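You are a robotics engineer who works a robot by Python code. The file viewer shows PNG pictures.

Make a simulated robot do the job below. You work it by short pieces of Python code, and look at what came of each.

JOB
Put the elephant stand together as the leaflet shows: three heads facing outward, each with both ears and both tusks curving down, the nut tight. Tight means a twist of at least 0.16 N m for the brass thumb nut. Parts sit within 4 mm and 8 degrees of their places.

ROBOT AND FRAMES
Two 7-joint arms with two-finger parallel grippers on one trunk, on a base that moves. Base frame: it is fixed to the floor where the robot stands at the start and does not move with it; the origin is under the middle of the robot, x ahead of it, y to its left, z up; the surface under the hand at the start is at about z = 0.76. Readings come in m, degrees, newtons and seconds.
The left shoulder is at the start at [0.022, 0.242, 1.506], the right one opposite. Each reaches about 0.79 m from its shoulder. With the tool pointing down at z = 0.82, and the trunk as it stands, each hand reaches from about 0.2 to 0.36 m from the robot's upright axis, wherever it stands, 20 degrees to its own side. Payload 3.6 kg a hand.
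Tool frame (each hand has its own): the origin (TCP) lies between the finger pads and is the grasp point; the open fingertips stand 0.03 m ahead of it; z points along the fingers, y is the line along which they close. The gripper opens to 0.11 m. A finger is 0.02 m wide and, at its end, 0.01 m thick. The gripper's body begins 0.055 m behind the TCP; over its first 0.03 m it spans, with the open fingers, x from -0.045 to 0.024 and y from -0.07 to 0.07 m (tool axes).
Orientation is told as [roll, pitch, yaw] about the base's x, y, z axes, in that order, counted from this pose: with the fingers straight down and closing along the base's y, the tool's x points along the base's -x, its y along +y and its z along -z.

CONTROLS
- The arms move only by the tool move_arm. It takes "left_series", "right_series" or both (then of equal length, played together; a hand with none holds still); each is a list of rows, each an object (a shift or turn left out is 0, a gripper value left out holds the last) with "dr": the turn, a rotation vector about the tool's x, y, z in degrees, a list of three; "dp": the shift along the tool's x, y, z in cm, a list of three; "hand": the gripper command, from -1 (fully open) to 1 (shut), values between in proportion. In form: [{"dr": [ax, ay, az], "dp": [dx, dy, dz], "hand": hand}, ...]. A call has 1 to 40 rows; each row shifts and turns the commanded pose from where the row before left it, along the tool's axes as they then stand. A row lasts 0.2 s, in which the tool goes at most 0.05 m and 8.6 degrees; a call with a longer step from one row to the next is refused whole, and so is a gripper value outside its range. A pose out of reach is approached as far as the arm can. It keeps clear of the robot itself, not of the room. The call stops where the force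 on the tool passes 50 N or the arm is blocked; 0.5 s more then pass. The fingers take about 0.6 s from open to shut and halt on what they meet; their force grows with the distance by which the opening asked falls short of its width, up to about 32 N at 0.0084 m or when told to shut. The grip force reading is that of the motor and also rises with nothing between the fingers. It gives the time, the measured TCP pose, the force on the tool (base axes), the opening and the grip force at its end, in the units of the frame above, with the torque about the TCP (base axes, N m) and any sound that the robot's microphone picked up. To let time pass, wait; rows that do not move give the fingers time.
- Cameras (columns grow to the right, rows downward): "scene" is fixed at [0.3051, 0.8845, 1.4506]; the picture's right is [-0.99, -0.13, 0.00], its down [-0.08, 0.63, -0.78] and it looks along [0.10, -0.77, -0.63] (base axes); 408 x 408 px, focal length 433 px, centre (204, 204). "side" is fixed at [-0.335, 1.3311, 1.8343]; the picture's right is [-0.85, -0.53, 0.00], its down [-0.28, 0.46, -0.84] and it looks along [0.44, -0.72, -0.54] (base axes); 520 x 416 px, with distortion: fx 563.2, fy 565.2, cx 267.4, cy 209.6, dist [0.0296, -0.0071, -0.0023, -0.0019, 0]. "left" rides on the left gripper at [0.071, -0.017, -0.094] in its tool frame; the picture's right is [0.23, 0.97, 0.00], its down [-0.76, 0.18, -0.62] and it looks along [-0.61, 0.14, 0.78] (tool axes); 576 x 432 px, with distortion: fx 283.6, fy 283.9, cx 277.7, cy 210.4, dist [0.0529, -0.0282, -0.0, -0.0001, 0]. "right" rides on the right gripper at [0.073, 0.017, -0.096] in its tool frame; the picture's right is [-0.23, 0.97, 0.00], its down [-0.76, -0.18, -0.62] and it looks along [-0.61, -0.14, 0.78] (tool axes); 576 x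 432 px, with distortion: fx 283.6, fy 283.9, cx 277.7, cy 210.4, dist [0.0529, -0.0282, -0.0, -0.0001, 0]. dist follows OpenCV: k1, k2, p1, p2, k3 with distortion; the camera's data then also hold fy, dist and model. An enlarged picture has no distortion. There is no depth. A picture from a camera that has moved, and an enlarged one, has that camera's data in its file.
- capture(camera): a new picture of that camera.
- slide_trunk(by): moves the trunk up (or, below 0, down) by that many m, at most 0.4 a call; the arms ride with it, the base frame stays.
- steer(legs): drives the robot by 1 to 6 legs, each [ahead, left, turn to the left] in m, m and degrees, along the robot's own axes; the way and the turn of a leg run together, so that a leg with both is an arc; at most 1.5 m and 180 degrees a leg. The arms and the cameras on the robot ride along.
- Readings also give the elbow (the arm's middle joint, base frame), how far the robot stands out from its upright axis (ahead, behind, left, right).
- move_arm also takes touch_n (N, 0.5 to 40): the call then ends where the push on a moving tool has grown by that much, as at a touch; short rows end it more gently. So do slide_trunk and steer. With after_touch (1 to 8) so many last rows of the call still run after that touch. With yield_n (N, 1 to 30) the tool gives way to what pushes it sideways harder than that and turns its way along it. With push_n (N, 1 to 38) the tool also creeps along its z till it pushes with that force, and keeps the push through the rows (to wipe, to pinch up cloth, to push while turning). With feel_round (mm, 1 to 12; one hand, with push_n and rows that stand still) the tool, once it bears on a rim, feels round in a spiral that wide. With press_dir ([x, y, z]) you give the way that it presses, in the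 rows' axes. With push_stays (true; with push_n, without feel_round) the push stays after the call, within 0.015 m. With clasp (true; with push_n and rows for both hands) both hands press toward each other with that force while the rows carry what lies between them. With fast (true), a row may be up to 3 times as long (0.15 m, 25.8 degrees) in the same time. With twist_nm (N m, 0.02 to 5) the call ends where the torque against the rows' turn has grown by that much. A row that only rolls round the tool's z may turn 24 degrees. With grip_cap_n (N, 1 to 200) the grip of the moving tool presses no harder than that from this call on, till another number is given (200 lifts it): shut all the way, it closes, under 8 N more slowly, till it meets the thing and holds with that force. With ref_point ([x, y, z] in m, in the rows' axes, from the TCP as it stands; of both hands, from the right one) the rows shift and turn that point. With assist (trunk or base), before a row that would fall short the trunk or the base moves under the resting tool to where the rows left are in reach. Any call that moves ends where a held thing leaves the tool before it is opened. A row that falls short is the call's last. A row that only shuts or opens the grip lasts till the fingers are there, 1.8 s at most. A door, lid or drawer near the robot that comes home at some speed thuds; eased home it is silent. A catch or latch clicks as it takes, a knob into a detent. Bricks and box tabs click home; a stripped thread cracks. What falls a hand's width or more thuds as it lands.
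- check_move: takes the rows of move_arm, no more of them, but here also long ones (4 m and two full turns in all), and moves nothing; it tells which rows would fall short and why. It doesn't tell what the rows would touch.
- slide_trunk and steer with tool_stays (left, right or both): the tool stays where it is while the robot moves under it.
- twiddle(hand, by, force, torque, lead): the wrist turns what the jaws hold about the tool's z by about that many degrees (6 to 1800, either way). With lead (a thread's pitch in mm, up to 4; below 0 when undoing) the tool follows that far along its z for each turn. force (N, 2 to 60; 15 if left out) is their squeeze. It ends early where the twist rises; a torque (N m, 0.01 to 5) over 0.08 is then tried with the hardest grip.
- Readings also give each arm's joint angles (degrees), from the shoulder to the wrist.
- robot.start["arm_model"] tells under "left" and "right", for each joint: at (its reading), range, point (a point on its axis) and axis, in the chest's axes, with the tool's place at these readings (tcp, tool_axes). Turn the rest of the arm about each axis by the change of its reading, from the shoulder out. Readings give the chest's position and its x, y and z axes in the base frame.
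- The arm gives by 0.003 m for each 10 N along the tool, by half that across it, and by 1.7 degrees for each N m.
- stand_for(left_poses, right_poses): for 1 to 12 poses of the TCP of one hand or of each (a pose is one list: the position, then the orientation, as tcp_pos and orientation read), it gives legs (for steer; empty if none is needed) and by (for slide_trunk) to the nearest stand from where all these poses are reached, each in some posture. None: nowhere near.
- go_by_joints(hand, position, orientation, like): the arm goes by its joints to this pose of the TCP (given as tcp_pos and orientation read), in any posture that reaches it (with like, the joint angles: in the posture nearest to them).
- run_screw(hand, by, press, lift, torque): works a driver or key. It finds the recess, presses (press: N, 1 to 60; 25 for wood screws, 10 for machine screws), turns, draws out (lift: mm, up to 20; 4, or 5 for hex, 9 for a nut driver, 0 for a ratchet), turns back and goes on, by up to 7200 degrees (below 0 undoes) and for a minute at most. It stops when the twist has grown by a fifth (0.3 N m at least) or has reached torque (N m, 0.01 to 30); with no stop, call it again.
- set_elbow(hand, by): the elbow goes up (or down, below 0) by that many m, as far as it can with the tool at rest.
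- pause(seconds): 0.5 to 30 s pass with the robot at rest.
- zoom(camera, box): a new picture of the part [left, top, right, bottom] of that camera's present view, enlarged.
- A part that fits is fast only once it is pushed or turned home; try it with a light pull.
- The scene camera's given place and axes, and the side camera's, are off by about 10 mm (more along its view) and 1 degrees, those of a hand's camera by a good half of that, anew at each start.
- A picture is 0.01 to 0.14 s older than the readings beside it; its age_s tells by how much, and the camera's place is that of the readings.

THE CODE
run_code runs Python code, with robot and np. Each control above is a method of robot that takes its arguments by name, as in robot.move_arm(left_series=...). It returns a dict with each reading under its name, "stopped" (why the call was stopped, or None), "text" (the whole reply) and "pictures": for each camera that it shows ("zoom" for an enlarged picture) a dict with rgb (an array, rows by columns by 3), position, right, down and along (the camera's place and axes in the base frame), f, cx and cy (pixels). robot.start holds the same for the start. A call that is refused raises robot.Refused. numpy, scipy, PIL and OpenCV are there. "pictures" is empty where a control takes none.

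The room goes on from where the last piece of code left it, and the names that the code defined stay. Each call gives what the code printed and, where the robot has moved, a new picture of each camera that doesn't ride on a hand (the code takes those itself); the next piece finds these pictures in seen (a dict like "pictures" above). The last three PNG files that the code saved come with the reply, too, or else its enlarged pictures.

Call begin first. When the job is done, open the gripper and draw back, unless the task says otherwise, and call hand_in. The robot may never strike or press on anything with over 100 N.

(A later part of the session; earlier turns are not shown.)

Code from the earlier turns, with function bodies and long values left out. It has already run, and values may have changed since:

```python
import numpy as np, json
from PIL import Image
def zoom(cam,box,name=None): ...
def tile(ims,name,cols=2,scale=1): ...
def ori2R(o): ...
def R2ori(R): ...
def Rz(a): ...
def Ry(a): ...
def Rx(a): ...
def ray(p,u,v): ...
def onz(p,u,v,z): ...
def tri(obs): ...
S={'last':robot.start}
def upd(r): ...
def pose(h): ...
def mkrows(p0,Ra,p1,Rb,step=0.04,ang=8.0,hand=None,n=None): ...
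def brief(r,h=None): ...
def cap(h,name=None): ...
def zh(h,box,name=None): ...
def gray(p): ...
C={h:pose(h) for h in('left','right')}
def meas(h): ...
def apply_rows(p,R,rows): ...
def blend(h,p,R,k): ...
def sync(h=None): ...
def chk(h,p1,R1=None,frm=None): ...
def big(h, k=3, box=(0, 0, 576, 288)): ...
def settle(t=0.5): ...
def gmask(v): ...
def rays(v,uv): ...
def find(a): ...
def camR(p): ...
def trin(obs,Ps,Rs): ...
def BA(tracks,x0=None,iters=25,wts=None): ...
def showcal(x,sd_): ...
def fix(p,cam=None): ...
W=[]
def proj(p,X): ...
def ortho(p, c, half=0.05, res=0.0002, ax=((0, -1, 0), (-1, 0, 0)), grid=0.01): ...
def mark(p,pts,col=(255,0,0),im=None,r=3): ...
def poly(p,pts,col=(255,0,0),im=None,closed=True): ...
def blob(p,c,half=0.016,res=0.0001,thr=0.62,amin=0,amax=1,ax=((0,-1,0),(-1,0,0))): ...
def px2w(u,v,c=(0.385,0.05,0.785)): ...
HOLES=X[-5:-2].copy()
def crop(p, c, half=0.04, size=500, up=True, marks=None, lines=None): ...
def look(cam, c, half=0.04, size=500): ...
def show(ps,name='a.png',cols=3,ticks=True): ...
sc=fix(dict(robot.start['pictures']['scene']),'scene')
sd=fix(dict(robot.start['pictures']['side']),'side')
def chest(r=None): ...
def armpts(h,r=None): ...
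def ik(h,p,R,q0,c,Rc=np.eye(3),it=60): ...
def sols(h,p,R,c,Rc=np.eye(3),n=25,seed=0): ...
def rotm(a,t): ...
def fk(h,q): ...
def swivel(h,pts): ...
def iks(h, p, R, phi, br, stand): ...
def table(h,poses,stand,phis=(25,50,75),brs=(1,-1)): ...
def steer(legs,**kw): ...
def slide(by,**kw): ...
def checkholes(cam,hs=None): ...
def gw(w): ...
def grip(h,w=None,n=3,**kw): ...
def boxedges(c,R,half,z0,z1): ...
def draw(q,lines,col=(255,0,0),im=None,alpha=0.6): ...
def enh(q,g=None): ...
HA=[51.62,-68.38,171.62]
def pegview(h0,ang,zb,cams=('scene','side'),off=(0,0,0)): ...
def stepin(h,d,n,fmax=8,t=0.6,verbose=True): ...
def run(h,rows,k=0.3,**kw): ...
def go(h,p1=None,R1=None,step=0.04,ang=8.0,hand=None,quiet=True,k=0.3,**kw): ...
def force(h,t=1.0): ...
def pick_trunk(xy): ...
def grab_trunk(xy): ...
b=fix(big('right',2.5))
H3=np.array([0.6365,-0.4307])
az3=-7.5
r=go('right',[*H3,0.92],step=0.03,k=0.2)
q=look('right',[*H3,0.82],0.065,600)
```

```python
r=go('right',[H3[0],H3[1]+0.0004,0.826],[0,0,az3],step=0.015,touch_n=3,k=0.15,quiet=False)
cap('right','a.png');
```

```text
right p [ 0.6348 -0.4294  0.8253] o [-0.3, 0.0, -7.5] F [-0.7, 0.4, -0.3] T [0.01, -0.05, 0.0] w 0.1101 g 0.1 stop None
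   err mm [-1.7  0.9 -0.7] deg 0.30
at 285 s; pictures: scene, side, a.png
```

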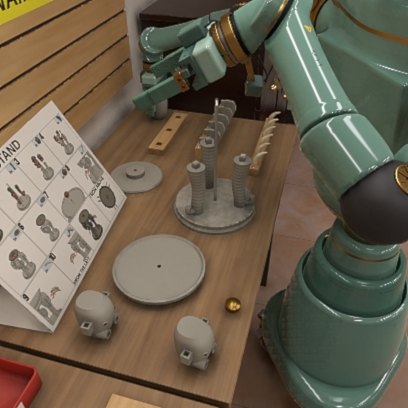

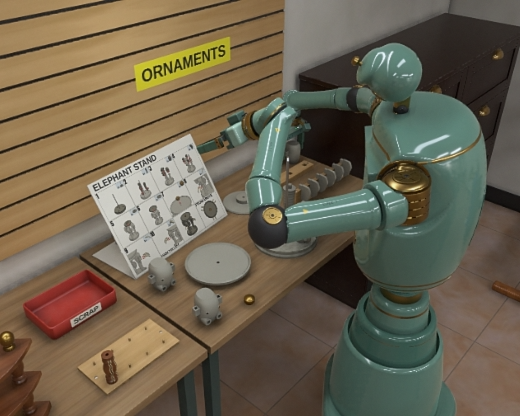

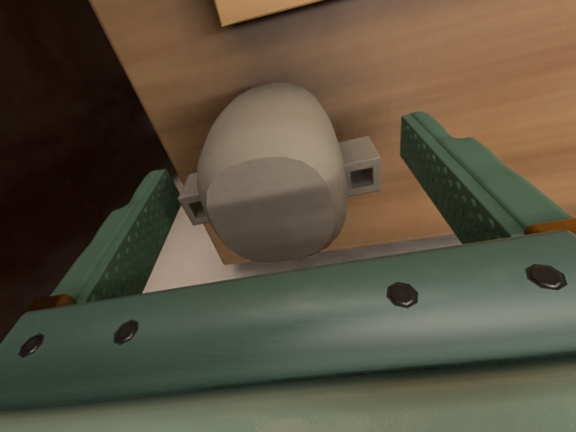

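```python
r=grip('right'); brief(r,'right'); print(force('right'),C['right'][0]); G3=C['right'][0].copy()
r=go('right',C['right'][0]+[0,0,0.03],step=0.008,k=0.1)
r=go('right',[0.61,-0.40,0.95],step=0.025,k=0.1); print(force('right'),r['right_gripper_width'])
r=go('right',[0.56,-0.33,0.97],step=0.025,k=0.1)
slide(0.2); brief(S['last'])
print(chk('right',[0.56,-0.15,1.17],[70,0,0]))
cap('right','a.png');
```

```text
right p [ 0.6351 -0.4296  0.8258] o [-0.2, 0.0, -7.5] F [-0.2, -0.3, 0.5] T [0.03, -0.1, -0.01] w 0.0848 g 31.4 stop None
(array([0.47, 0.05, 0.14]), array([ 0.  , -0.03, -0.02])) [ 0.6361305 -0.4301085  0.8258855]
(array([ 0.09,  0.27, -2.66]), array([-0.03,  0.01, -0.03])) 0.0848
chest [0.007, 0.0239, 1.3876] [-0.499, 0.265] None
left p [0.4505 0.2799 1.3982] o [0.2, -59.7, 0.1] F [0.2, 0.5, -0.3] T [0.0, 0.03, 0.0] w 0.1099 g 0.0 stop None
right p [ 0.5601 -0.3296  1.1706] o [-0.2, -0.2, -7.4] F [-0.6, 0.2, -2.8] T [0.0, 0.0, -0.01] w 0.0848 g 32.0 stop None
every row is in reach
at 295 s; pictures: scene, side, a.png
```

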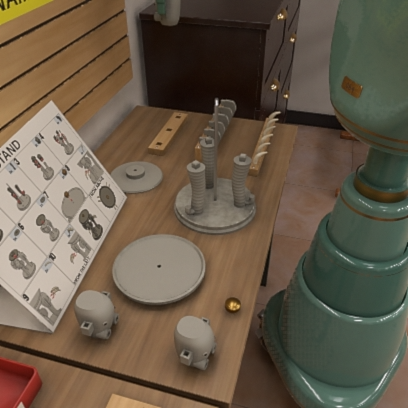

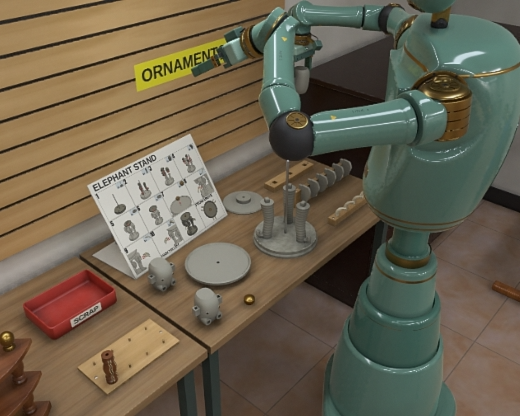

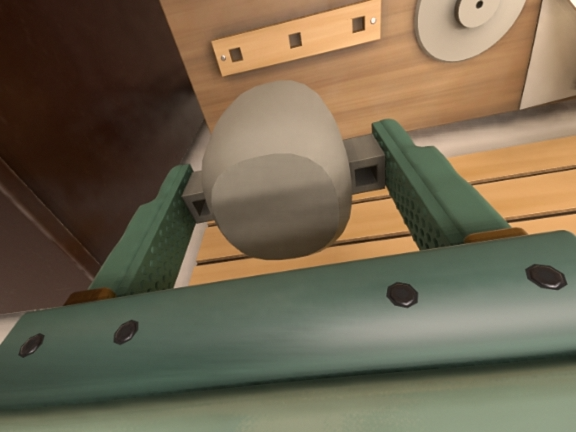

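```python
r=go('right',[0.56,-0.15,1.15],[80,0,0],step=0.03,ang=7,k=0.15); settle(); brief(S['last'],'right')
p_,R_=C['right']; dz=G3[2]-0.76
cb=p_+R_@[0,0,dz]
qs=look('scene',cb-R_[:,2]*0.02,0.06,700); qd=look('side',cb-R_[:,2]*0.02,0.06,700)
ax=(R_[:,0],R_[:,1])
show([enh(qs),enh(qd)],'a.png')
show([ortho(enh(qs['raw']),cb,0.05,0.00015,ax=ax),ortho(enh(qd['raw']),cb,0.05,0.00015,ax=ax)],'b.png')
```

```text
right p [ 0.5587 -0.1507  1.1484] o [79.8, 0.1, -0.3] F [-0.1, -0.2, -3.7] T [-0.07, 0.01, 0.02] w 0.0848 g 31.7 stop None
at 299 s; pictures: scene, side, a.png, b.png
```

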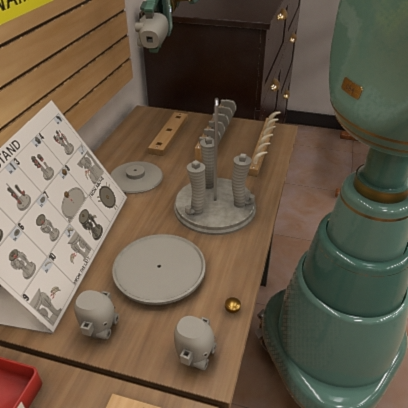

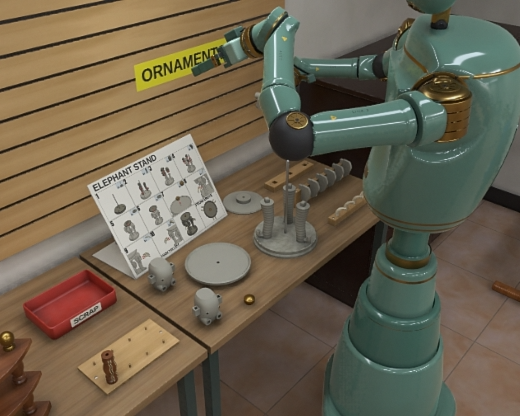

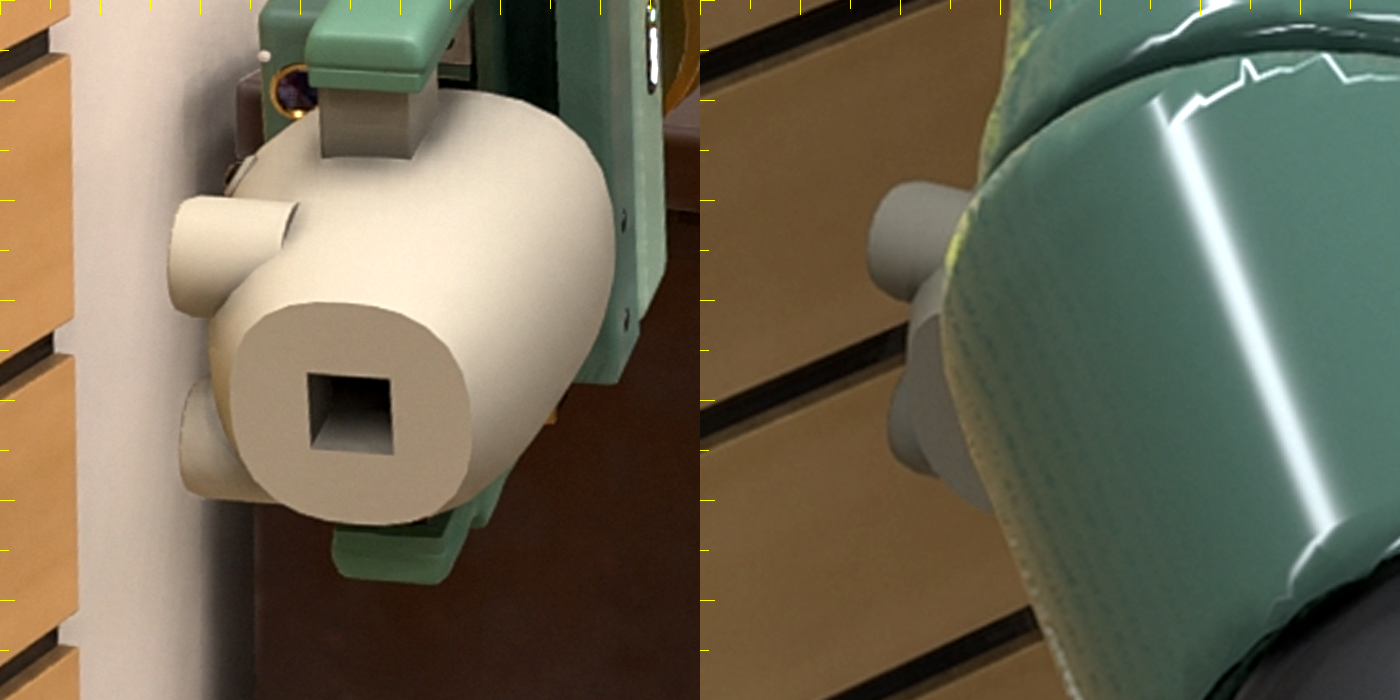

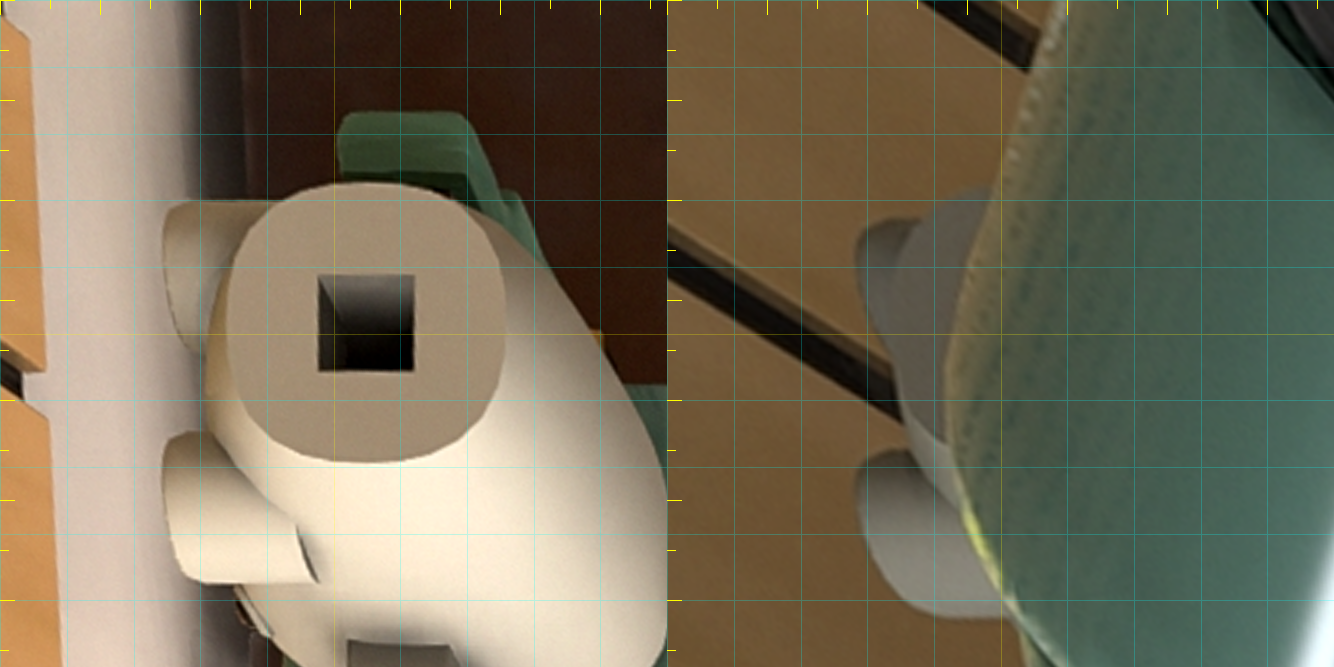

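```python
def onplane(p,u,v,c,n):
    o,d=ray(p,u,v); return o+d*((np.array(c)-o)@n)/(d@n)
def loc(X): return ((X-p_)@R_*1000).round(1)
print('socket',loc(onplane(qs,351,413,cb,R_[:,2])))
for u,v in((321,157),(411,158),(320,91),(409,92)): print('box',loc(onplane(qs,u,v,cb-0.038*R_[:,2],R_[:,2])))
print('box side', loc(onplane(qs,409,92,p_+0.0424*R_[:,1],R_[:,1])),loc(onplane(qs,320,91,p_+0.0424*R_[:,1],R_[:,1])))
SP=np.array([0.53,-0.125])
r=go('right',[0.53,-0.15,1.08],[0,0,-9],step=0.03,ang=7,k=0.15)
print(chk('right',[*SP,0.826],[0,0,-9]))
print(chk('right',[*SP,0.826],[0,0,171],frm=[([0.53,-0.15,1.08],[0,0,80]),([0.53,-0.15,1.08],[0,0,171])]))
```

```text
socket [ 5.  -1.5 65.9]
box [-8.4 27.6 27.9]
box [ 7.6 28.5 27.9]
box [-8.  40.1 27.9]
box [ 7.7 41.  27.9]
box side [ 8.5 42.4 30.9] [-6.7 42.4 32.8]
every row is in reach
every row is in reach
at 302 s; pictures: scene, side
```

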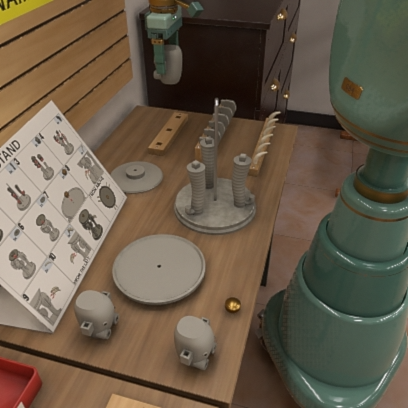

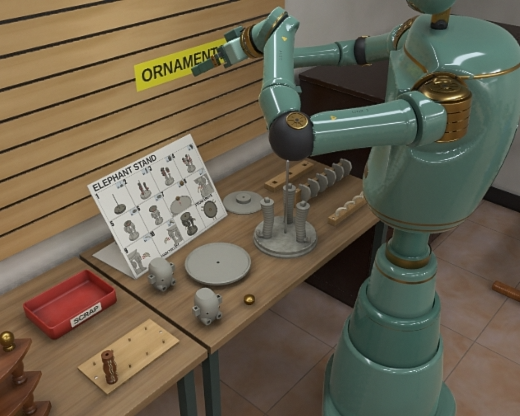

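```python
r=go('right',[*SP,0.92],[0,0,-9],step=0.025,k=0.15)
r=go('right',[*SP,0.832],[0,0,-9],step=0.015,k=0.15,touch_n=4); assert not r['stopped']
stepin('right',[0,0,-0.0015],7,fmax=0.5)
grip('right',0.11)
P3=C['right'][0].copy()
r=go('right',[*SP,0.94],step=0.02,k=0.15,touch_n=4)
r=go('right',[*SP,1.0],k=0.15)
r=go('right',[SP[0]+0.01,SP[1]-0.03,1.0],[0,0,81],k=0.15); r=go('right',[*SP,1.0],[0,0,171],k=0.15); r=go('right',[*SP,0.92],k=0.15); settle(); brief(S['last'],'right'); print(C['right'][0],P3)
q=look('right',[*SP,0.82],0.065,600)
show([q,ortho(q['raw'],[*SP,0.82],0.06,0.0002),look('scene',[*SP,0.85],0.1,600)])
```

```text
[ 530.4 -123.2  831.1] cmd [ 530.  -124.7  830.6] F [ 0.23 -0.04 -2.74] T [0.02 0.   0.02] 0.0848 []
[ 529.6 -125.6  830.3] cmd [ 530.  -124.7  829.1] F [ 0.14  0.19 -3.04] T [-0.02 -0.02  0.  ] 0.0848 []
[ 530.2 -123.1  828.5] cmd [ 530.  -124.7  827.6] F [ 0.19  0.15 -3.34] T [ 0.01 -0.04 -0.03] 0.0848 []
[ 530.1 -123.7  828.5] cmd [ 530.  -124.7  826.1] F [ 0.14 -0.18 -2.92] T [-0.02 -0.01 -0.01] 0.0848 []
[ 530.1 -123.6  827.9] cmd [ 530.  -124.7  824.6] F [-1.07 -0.3   1.74] T [-0.06  0.01 -0.05] 0.0848 []
right p [ 0.5292 -0.1266  0.9186] o [0.1, -0.1, 170.7] F [0.2, -0.9, 0.6] T [0.0, 0.02, -0.03] w 0.1097 g 0.1 stop None
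[ 0.52988  -0.125225  0.919745] [ 0.530037  -0.1246035  0.824931 ]
at 328 s; pictures: scene, side, a.png
```

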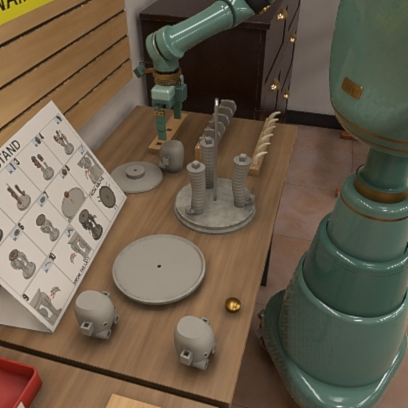

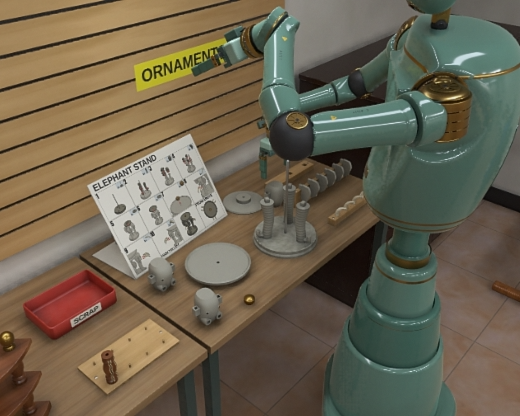

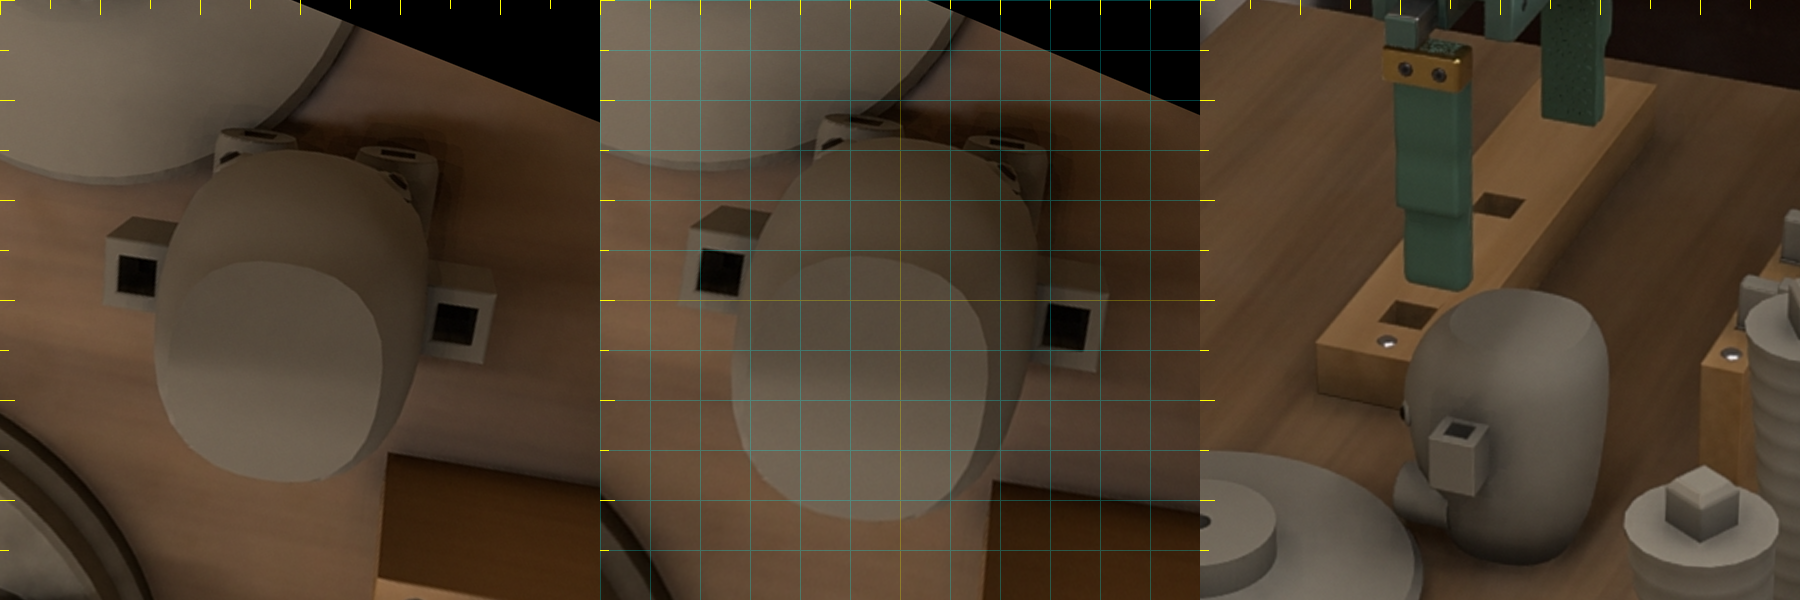

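```python
r=go('right',[SP[0],SP[1]+0.0008,0.826],[0,0,171],step=0.015,touch_n=3,k=0.15); assert not r['stopped']
r=grip('right'); brief(r,'right'); print(force('right'),C['right'][0]); assert 0.083<r['right_gripper_width']<0.087
G=C['right'][0].copy()
r=go('right',C['right'][0]+[0,0,0.03],step=0.008,k=0.1)
r=go('right',[*SP,1.03],step=0.025,k=0.1); settle(); print(force('right'),r['right_gripper_width'])
def inhand_head(h):
    p_,R_=meas(h); c=p_+R_@[0,0,0.006]
    q=look(h,c,0.055,600); out=[]
    for s in(1,-1):
        o=blob(q['raw'],c+s*0.035*R_[:,1],half=0.0075,thr=0.6,ax=(R_[:,0],R_[:,1]))
        out.append(None if o is None else (((o[0]-p_)@R_*1000).round(1),(o[1]*1000).round(1),round(o[2],1)))
    print('in hand',out); return ortho(q['raw'],c,0.05,0.1/600,ax=(R_[:,1],R_[:,0]))
im=inhand_head('right')
i=1; h0=HOLES[i]; yaw=HA[i]+180; u=np.array([np.cos(np.radians(HA[i])),np.sin(np.radians(HA[i])),0])
tgt=h0+0.005*u
go('right',[0.46,-0.11,1.03],[0,0,yaw],step=0.025,k=0.15)
go('right',[tgt[0],tgt[1],1.03],[0,0,yaw],step=0.02,k=0.15,touch_n=4)
r=go('right',[tgt[0],tgt[1],0.998],[0,0,yaw],step=0.01,k=0.15,touch_n=3,quiet=False); settle(); print(C['right'][0],tgt)
def sq(n=48,a=0.0209,e=2.6):
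    t=np.linspace(0,2*np.pi,n+1); return np.c_[a*np.sign(np.cos(t))*np.abs(np.cos(t))**(2/e),a*np.sign(np.sin(t))*np.abs(np.sin(t))**(2/e),0*t]
def headlines(c,az):
    R=Rz(az); L=[c+sq()@R.T]
    for s in(1,-1):
        L+=boxedges(c+R@[0.005,s*0.035,0],R,(0.008,0.0075),0.038,0.060)
        L+=boxedges(c+R@[0.005,s*0.035,0],R,0.0045,0.060,0.060)[:1]
        L+=[[c+R@[0.033,s*0.0175+a*0.0042,0.02+b*0.0042] for a,b in((1,1),(1,-1),(-1,-1),(-1,1),(1,1))]]
    return L
def headview(i,zb,cams=('scene','side'),half=0.055):
    ims=[]; c=np.array([HOLES[i][0],HOLES[i][1],zb])
    for cam in cams:
        q=enh(look(cam,c+[0,0,0.02],half,700)); im=draw(q,headlines(c,HA[i]))
        t=np.linspace(0,2*np.pi,41)
        im=draw(q,boxedges([c[0],c[1],0.9142],Rz(HA[i]),0.007,0,0.010)+[np.c_[c[0]+.0207*np.cos(t),c[1]+.0207*np.sin(t),0.9142+0*t]],(0,255,0),im); ims.append(im)
    return ims
show(headview(i,0.998-0.066)+[im])
```

```text
right p [ 0.5296 -0.124   0.8259] o [0.2, 0.0, 171.1] F [1.1, -0.7, -0.2] T [0.01, 0.12, 0.05] w 0.0848 g 31.7 stop None
(array([ 0.13, -0.28,  1.  ]), array([-0.02,  0.06,  0.05])) [ 0.5299195 -0.1242205  0.8260305]
(array([-0.02, -0.16, -2.91]), array([ 0.01,  0.03, -0.01])) 0.0848
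in hand [(array([ 0.7, 34.6,  6. ]), array([8.7, 8.5]), 90.0), (array([  0.7, -35.1,   6. ]), array([8.6, 8.8]), 0.7)]
right p [ 0.4128 -0.0265  0.9981] o [-0.1, -0.1, 111.4] F [0.1, -0.1, -2.9] T [0.03, 0.02, -0.02] w 0.0848 g 32.6 stop None
   err mm [-1.3  0.3  0.1] deg 0.26
[ 0.41390992 -0.02671341  0.998015  ] [ 0.41410578 -0.02675107  0.78419165]
at 348 s; pictures: scene, side
```

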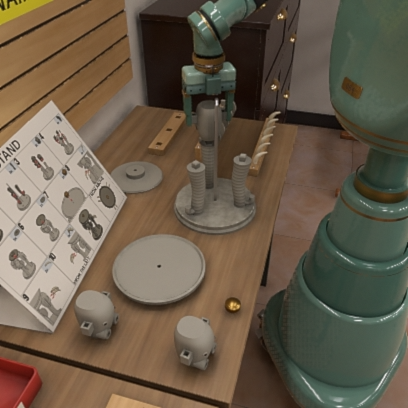

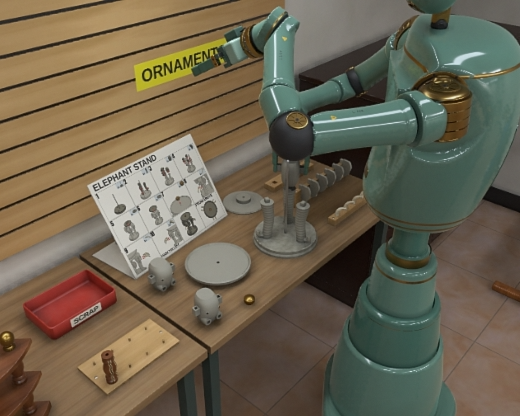

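```python
import os
print(os.path.getmtime('a.png'))
show(headview(i,0.998-0.066),'d.png')
```

```text
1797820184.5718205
at 348 s; pictures: d.png
```

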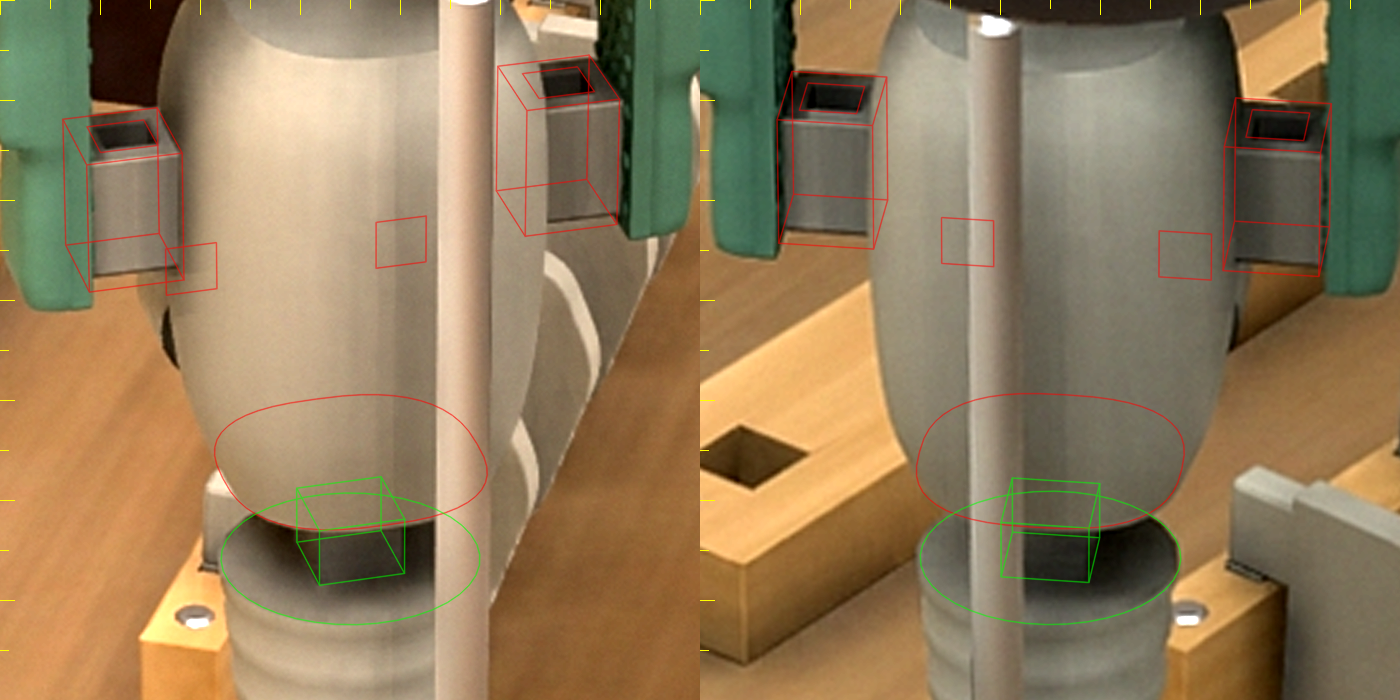

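```python
ok=stepin('right',[0,0,-0.003],6,fmax=4)
if ok: stepin('right',[0,0,-0.0015],5,fmax=6)
show(headview(i,0.9142),'a.png')
```

```text
[414.6 -26.9 994.6] cmd [413.9 -26.7 995. ] F [-0.18  0.32 -2.75] T [-0.01  0.01 -0.01] 0.0848 []
[413.2 -26.  991.3] cmd [413.9 -26.7 992. ] F [ 0.43  0.3  -3.1 ] T [ 0.01  0.   -0.01] 0.0848 []
[413.3 -27.2 989.3] cmd [413.9 -26.7 989. ] F [ 0.24  0.24 -3.27] T [ 0.    0.   -0.01] 0.0848 []
[412.7 -27.4 985.7] cmd [413.9 -26.7 986. ] F [ 0.26 -0.16 -3.13] T [-0.03  0.   -0.02] 0.0848 []
[414.6 -26.3 984. ] cmd [413.9 -26.7 983. ] F [-0.05  0.09 -3.  ] T [-0.04  0.    0.02] 0.0848 []
[415.7 -27.1 981.6] cmd [413.9 -26.7 980. ] F [-0.5  -0.21 -2.24] T [-0.05  0.04 -0.03] 0.0848 []
[414.3 -26.7 981.3] cmd [413.9 -26.7 978.5] F [ 0.35 -0.13  0.73] T [0.   0.03 0.  ] 0.0848 []
[414.  -26.6 981.3] cmd [413.9 -26.7 977. ] F [ 0.46 -0.22  6.45] T [-0.02  0.05 -0.01] 0.0848 []
at 357 s; pictures: scene, side, a.png
```

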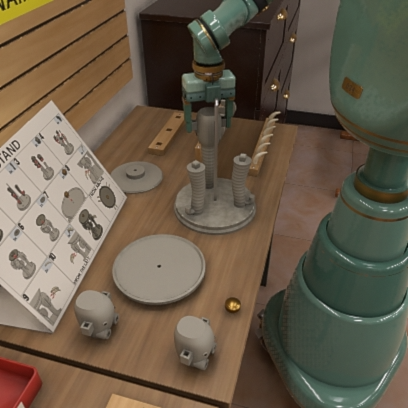

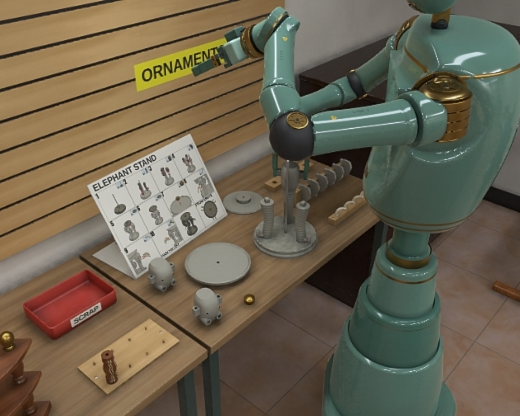

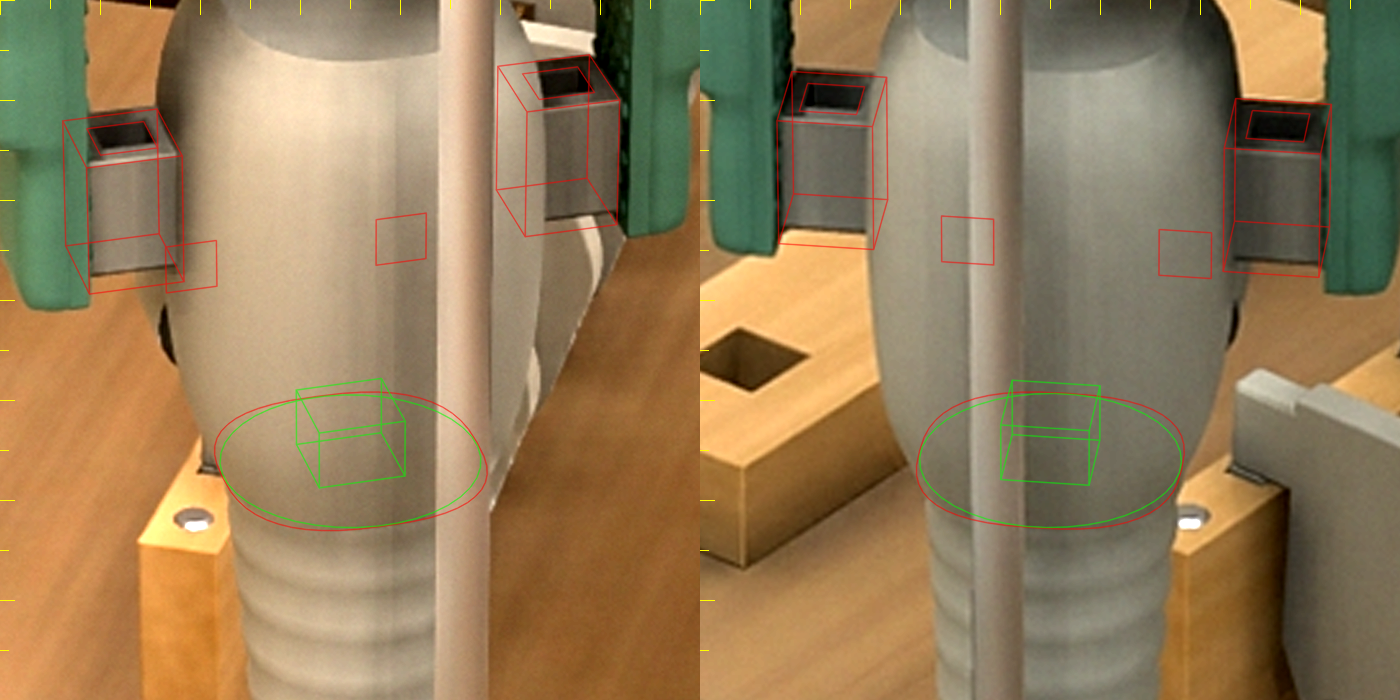

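```python
go('right',C['right'][0]+[0,0,0.0025],k=0)
grip('right',0.108)
go('right',C['right'][0]+[0,0,0.07],step=0.015,touch_n=4)
go('right',[0.43,-0.06,1.16],step=0.03)
r=go('right',[0.50,-0.05,1.30],[0,0,60]); print(r['right_elbow'])
r=go('left',[0.36,0.40,1.36],[0,-30,25]); print(r['left_elbow'])
def stand(x,y,hd,**kw):
    x0,y0,h0_=S['last']['robot x, y, heading']; legs=[]
    if abs(hd-h0_)>0.5: legs.append([0,0,hd-h0_])
    d=Rz(-hd)@[x-x0,y-y0,0]
    if np.linalg.norm(d)>0.004: legs.append([float(d[0]),float(d[1]),0])
    return steer(legs,**kw)
stand(0.0,0.08,-10); brief(S['last']); print(S['last']['right_elbow'],S['last']['left_elbow'])
```

```text
[0.4142, -0.3094, 1.4012]
[0.0615, 0.5278, 1.4294]
stand [0.0043, 0.0791, -10.5] [0.0132, 0.0785, 1.3838] None
left p [0.5179 0.1776 1.3601] o [0.0, -30.0, -10.6] F [-1.1, -0.7, 0.8] T [0.01, 0.04, 0.01] w 0.1099 g 0.2 stop None
right p [ 0.3739 -0.2688  1.2992] o [0.3, 0.1, 24.6] F [0.0, 0.3, 0.2] T [0.0, 0.02, 0.02] w 0.108 g 0.1 stop None
[0.1532, -0.4282, 1.3999] [0.3528, 0.4572, 1.4266]
at 370 s; pictures: scene, side
```

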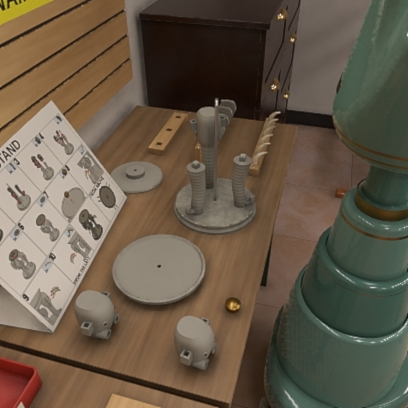

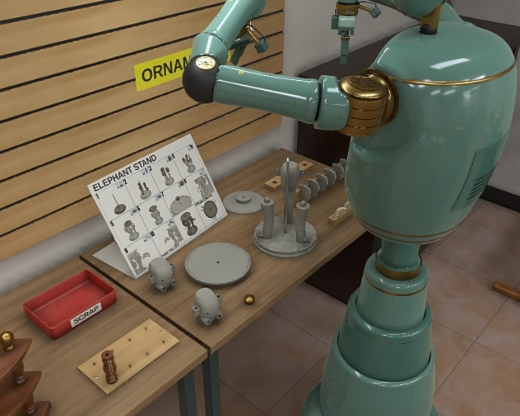

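```python
H1=np.array([0.5664,0.4267]); y1=-9.8
r=go('left',[0.50,0.38,1.20],[0,0,y1]); print(r['left_elbow'],r['left_joint angles'])
slide(-0.09)
t=chk('left',[*H1,0.826],[0,0,y1],frm=[([*H1,1.05],[0,0,y1])]); print(t)
def hover_head(h,H,yaw):
    r=go(h,[*H,1.05],[0,0,yaw],hand=-1); r=go(h,[*H,0.92],[0,0,yaw],step=0.03,k=0.2); settle(); brief(S['last'],h); print(r[h+'_elbow'],r[h+'_joint angles'],C[h][0])
    q=look(h,[*H,0.82],0.065,600); R_=ori2R([0,0,yaw]); P=[]
    for s in(1,-1):
        o=blob(q['raw'],np.r_[H,0.82]+s*0.035*R_[:,1],half=0.008,thr=0.6); print(o)
        if o: P.append(o[0])
    if len(P)==2: print('centre',(P[0]+P[1])/2,'minus reading noise',(P[0]+P[1])/2-(meas(h)[0]-C[h][0]),'yaw',np.degrees(np.arctan2(-(P[0]-P[1])[0],(P[0]-P[1])[1])))
    show([q,ortho(q['raw'],[*H,0.82],0.06,0.0002),look('scene',[*H,0.85],0.1,600)])
if t.startswith('every'): hover_head('left',H1,y1)
```

```text
[0.2699, 0.5552, 1.364] [82.0, 66.7, -76.3, 100.0, 126.6, -117.2, 72.5]
chest [0.0262, 0.076, 1.2949] [-0.407, 0.356] None
every row is in reach
left p [0.5647 0.4286 0.9213] o [0.0, 0.0, -9.6] F [0.1, 0.0, -0.4] T [0.03, 0.01, -0.01] w 0.1099 g 0.0 stop None
[0.3031, 0.52, 1.1894] [60.0, 55.9, -70.7, 71.4, 101.9, -89.8, 41.7] [0.56604 0.42706 0.92026]
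(array([0.57152355, 0.46123657, 0.82      ]), array([0.00882823, 0.00849943]), 9.462322235107422, np.float64(0.9647514938892809))
(array([0.5602639 , 0.39254084, 0.82      ]), array([0.00892241, 0.0086198 ]), 8.61564826965332, np.float64(0.958140520676481))
centre [0.56589372 0.42688871 0.82      ] minus reading noise [0.56723372 0.42534871 0.81896   ] yaw -9.308361109060488
at 376 s; pictures: scene, side, a.png
```

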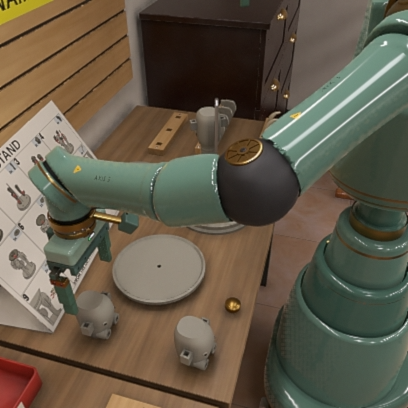

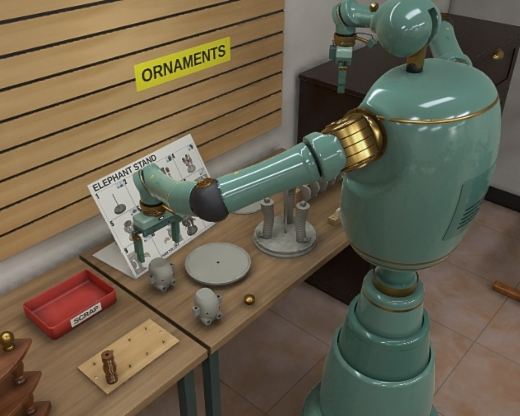

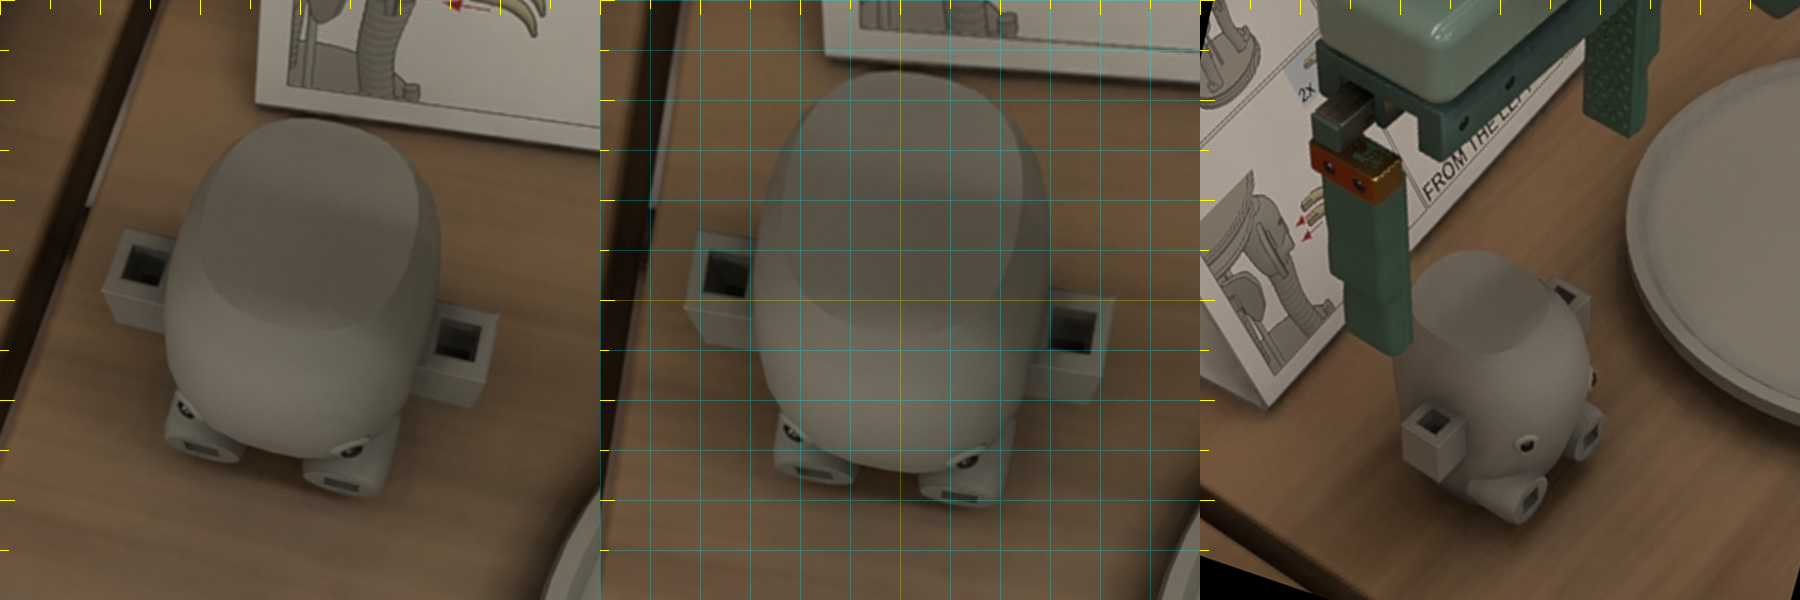

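```python
def grab_head(h,H,yaw):
    r=go(h,[*H,0.826],[0,0,yaw],step=0.015,touch_n=3,k=0.15); assert not r['stopped']
    r=grip(h); brief(r,h); print(force(h),C[h][0]); assert 0.083<r[h+'_gripper_width']<0.087
    r=go(h,C[h][0]+[0,0,0.03],step=0.008,k=0.1)
    r=go(h,[*H,1.03],step=0.025,k=0.1); settle(); print(force(h),r[h+'_gripper_width'])
    return inhand_head(h)
im=grab_head('left',np.array([0.5666,0.4263]),-9.4)
slide(0.06,tool_stays='left')
i=2; h0=HOLES[i]; yaw=HA[i]-180; u=np.array([np.cos(np.radians(HA[i])),np.sin(np.radians(HA[i])),0]); tgt=h0+0.005*u
t=chk('left',[tgt[0],tgt[1],0.98],[0,0,yaw],frm=[([0.33,0.22,1.03],[0,0,yaw]),([tgt[0],tgt[1],1.03],[0,0,yaw])]); print(t)
```

```text
left p [0.5662 0.4271 0.8258] o [-0.1, 0.1, -9.5] F [-0.4, 0.5, 0.2] T [0.01, 0.02, 0.0] w 0.0849 g 32.1 stop None
(array([0.13, 0.05, 0.01]), array([ 0.04, -0.01,  0.  ])) [0.5665195 0.426542  0.8259125]
(array([-0.11, -0.03, -2.85]), array([ 0.03,  0.03, -0.02])) 0.0849
in hand [None, None]
chest [0.0181, 0.0797, 1.3512] [-0.467, 0.296] None
every row is in reach
at 389 s; pictures: scene, side, 798_zoom.png
```

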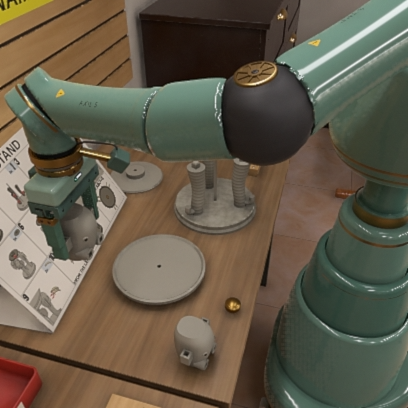

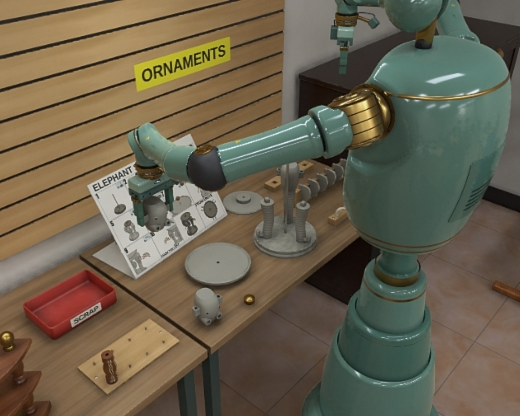

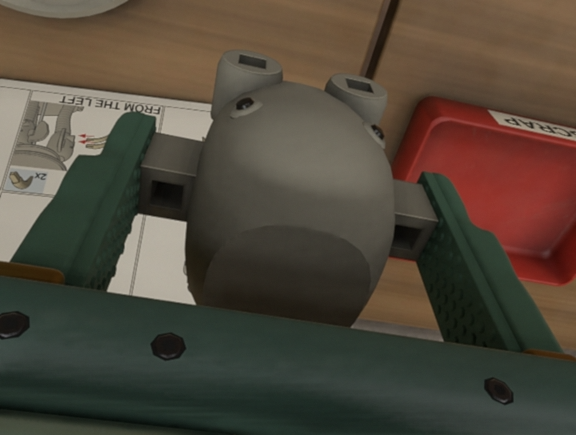

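```python
r=go('left',[0.33,0.22,1.03],[0,0,yaw],step=0.025,k=0.3); print(r['left_elbow'])
r=go('left',[tgt[0],0.12,1.03],[0,0,yaw],step=0.02,k=0.3)
r=go('left',[tgt[0],tgt[1],1.03],[0,0,yaw],step=0.02,k=0.2,touch_n=4); print(r['left_elbow'])
r=go('left',[tgt[0],tgt[1],0.998],[0,0,yaw],step=0.01,k=0.2,touch_n=3,quiet=False); settle(); print(C['left'][0],tgt)
def headlines(c,az):
    R=Rz(az); L=[c+sq()@R.T]
    for s in(1,-1):
        L+=boxedges(c+R@[0.005,s*0.035,0],R,(0.0078,0.0075),0.040,0.060)
        L+=boxedges(c+R@[0.005,s*0.035,0],R,0.0044,0.060,0.060)[:1]
        L+=[[c+R@[0.033,s*0.0175+a*0.0042,0.02+b*0.0042] for a,b in((1,1),(1,-1),(-1,-1),(-1,1),(1,1))]]
    return L
show(headview(i,0.998-0.066)+[im],'d.png')
```

```text
[0.3061, 0.5079, 1.2481]
[0.3628, 0.3331, 1.2261]
left p [0.3217 0.0475 0.9978] o [0.0, 0.0, -8.5] F [0.9, -0.6, -2.6] T [-0.01, 0.02, 0.0] w 0.0849 g 32.0 stop None
   err mm [ 1.2  0.1 -0.2] deg 0.12
[0.32077572 0.04739642 0.99796   ] [0.32054465 0.04737053 0.78438675]
at 401 s; pictures: scene, side
```

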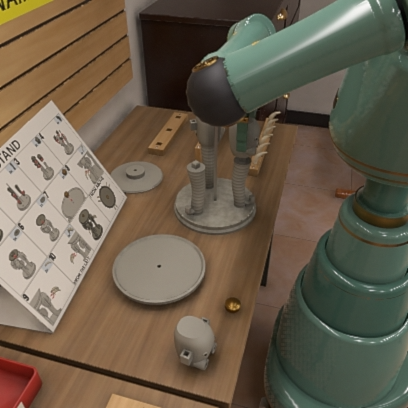

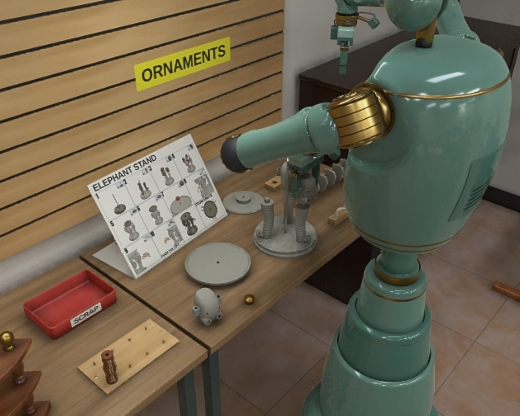

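```python
show(headview(i,0.998-0.066)+[im],'a.png',cols=2)
```

```text
at 401 s; pictures: a.png
```

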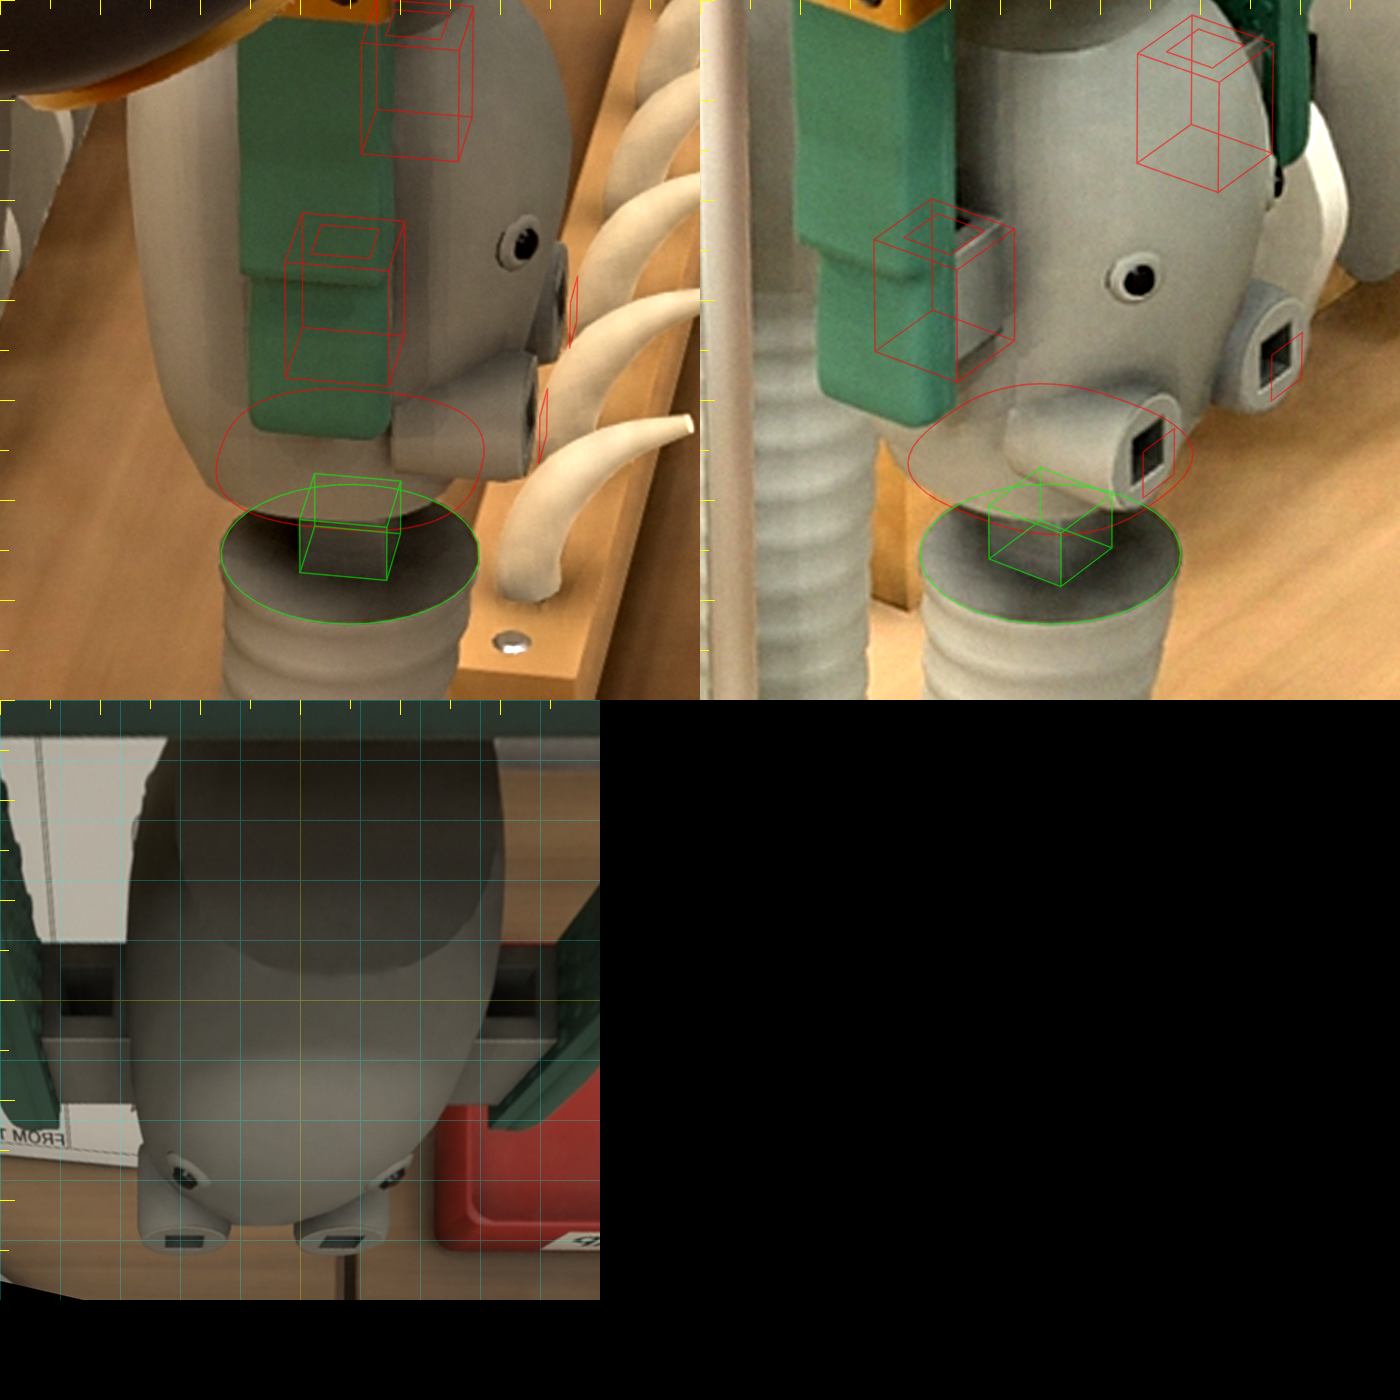

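```python
go('left',C['left'][0]+[-0.0022,0.0002,-0.002],k=0); settle()
ims=headview(i,0.998-0.066)
ok=stepin('left',[0,0,-0.003],5,fmax=3)
if ok: stepin('left',[0,0,-0.0015],5,fmax=6)
show(ims+headview(i,0.9142),'a.png',cols=2)
```

```text
[319.7  47.6 991.6] cmd [318.6  47.6 993. ] F [-0.23  0.12 -2.8 ] T [ 0.    0.02 -0.01] 0.0849 []
[320.8  47.7 989.3] cmd [318.6  47.6 990. ] F [-0.04 -0.13 -2.76] T [ 0.02  0.03 -0.01] 0.0849 []
[320.8  47.3 985.6] cmd [318.6  47.6 987. ] F [-0.04  0.14 -3.12] T [-0.01 -0.01  0.02] 0.0849 []
[320.2  46.6 981.4] cmd [318.6  47.6 984. ] F [ 0.24 -0.31 -3.13] T [-0.04  0.   -0.03] 0.0849 []
[320.1  47.3 979. ] cmd [318.6  47.6 981. ] F [ 0.16  0.33 -2.89] T [-0.03 -0.01  0.03] 0.0849 []
[319.4  48.  979.2] cmd [318.6  47.6 979.5] F [-0.22  0.25 -2.66] T [ 0.    0.05 -0.04] 0.0849 []
[319.3  48.2 979.1] cmd [318.6  47.6 978. ] F [-0.45  0.08  0.86] T [ 0.    0.11 -0.02] 0.0849 []
[319.3  48.1 979.1] cmd [318.6  47.6 976.5] F [-0.98  0.42  4.39] T [ 0.01  0.11 -0.02] 0.0849 []
[318.9  47.8 979.1] cmd [318.6  47.6 975. ] F [0.04 1.31 9.12] T [ 0.1   0.09 -0.01] 0.0849 []
at 412 s; pictures: scene, side, a.png
```

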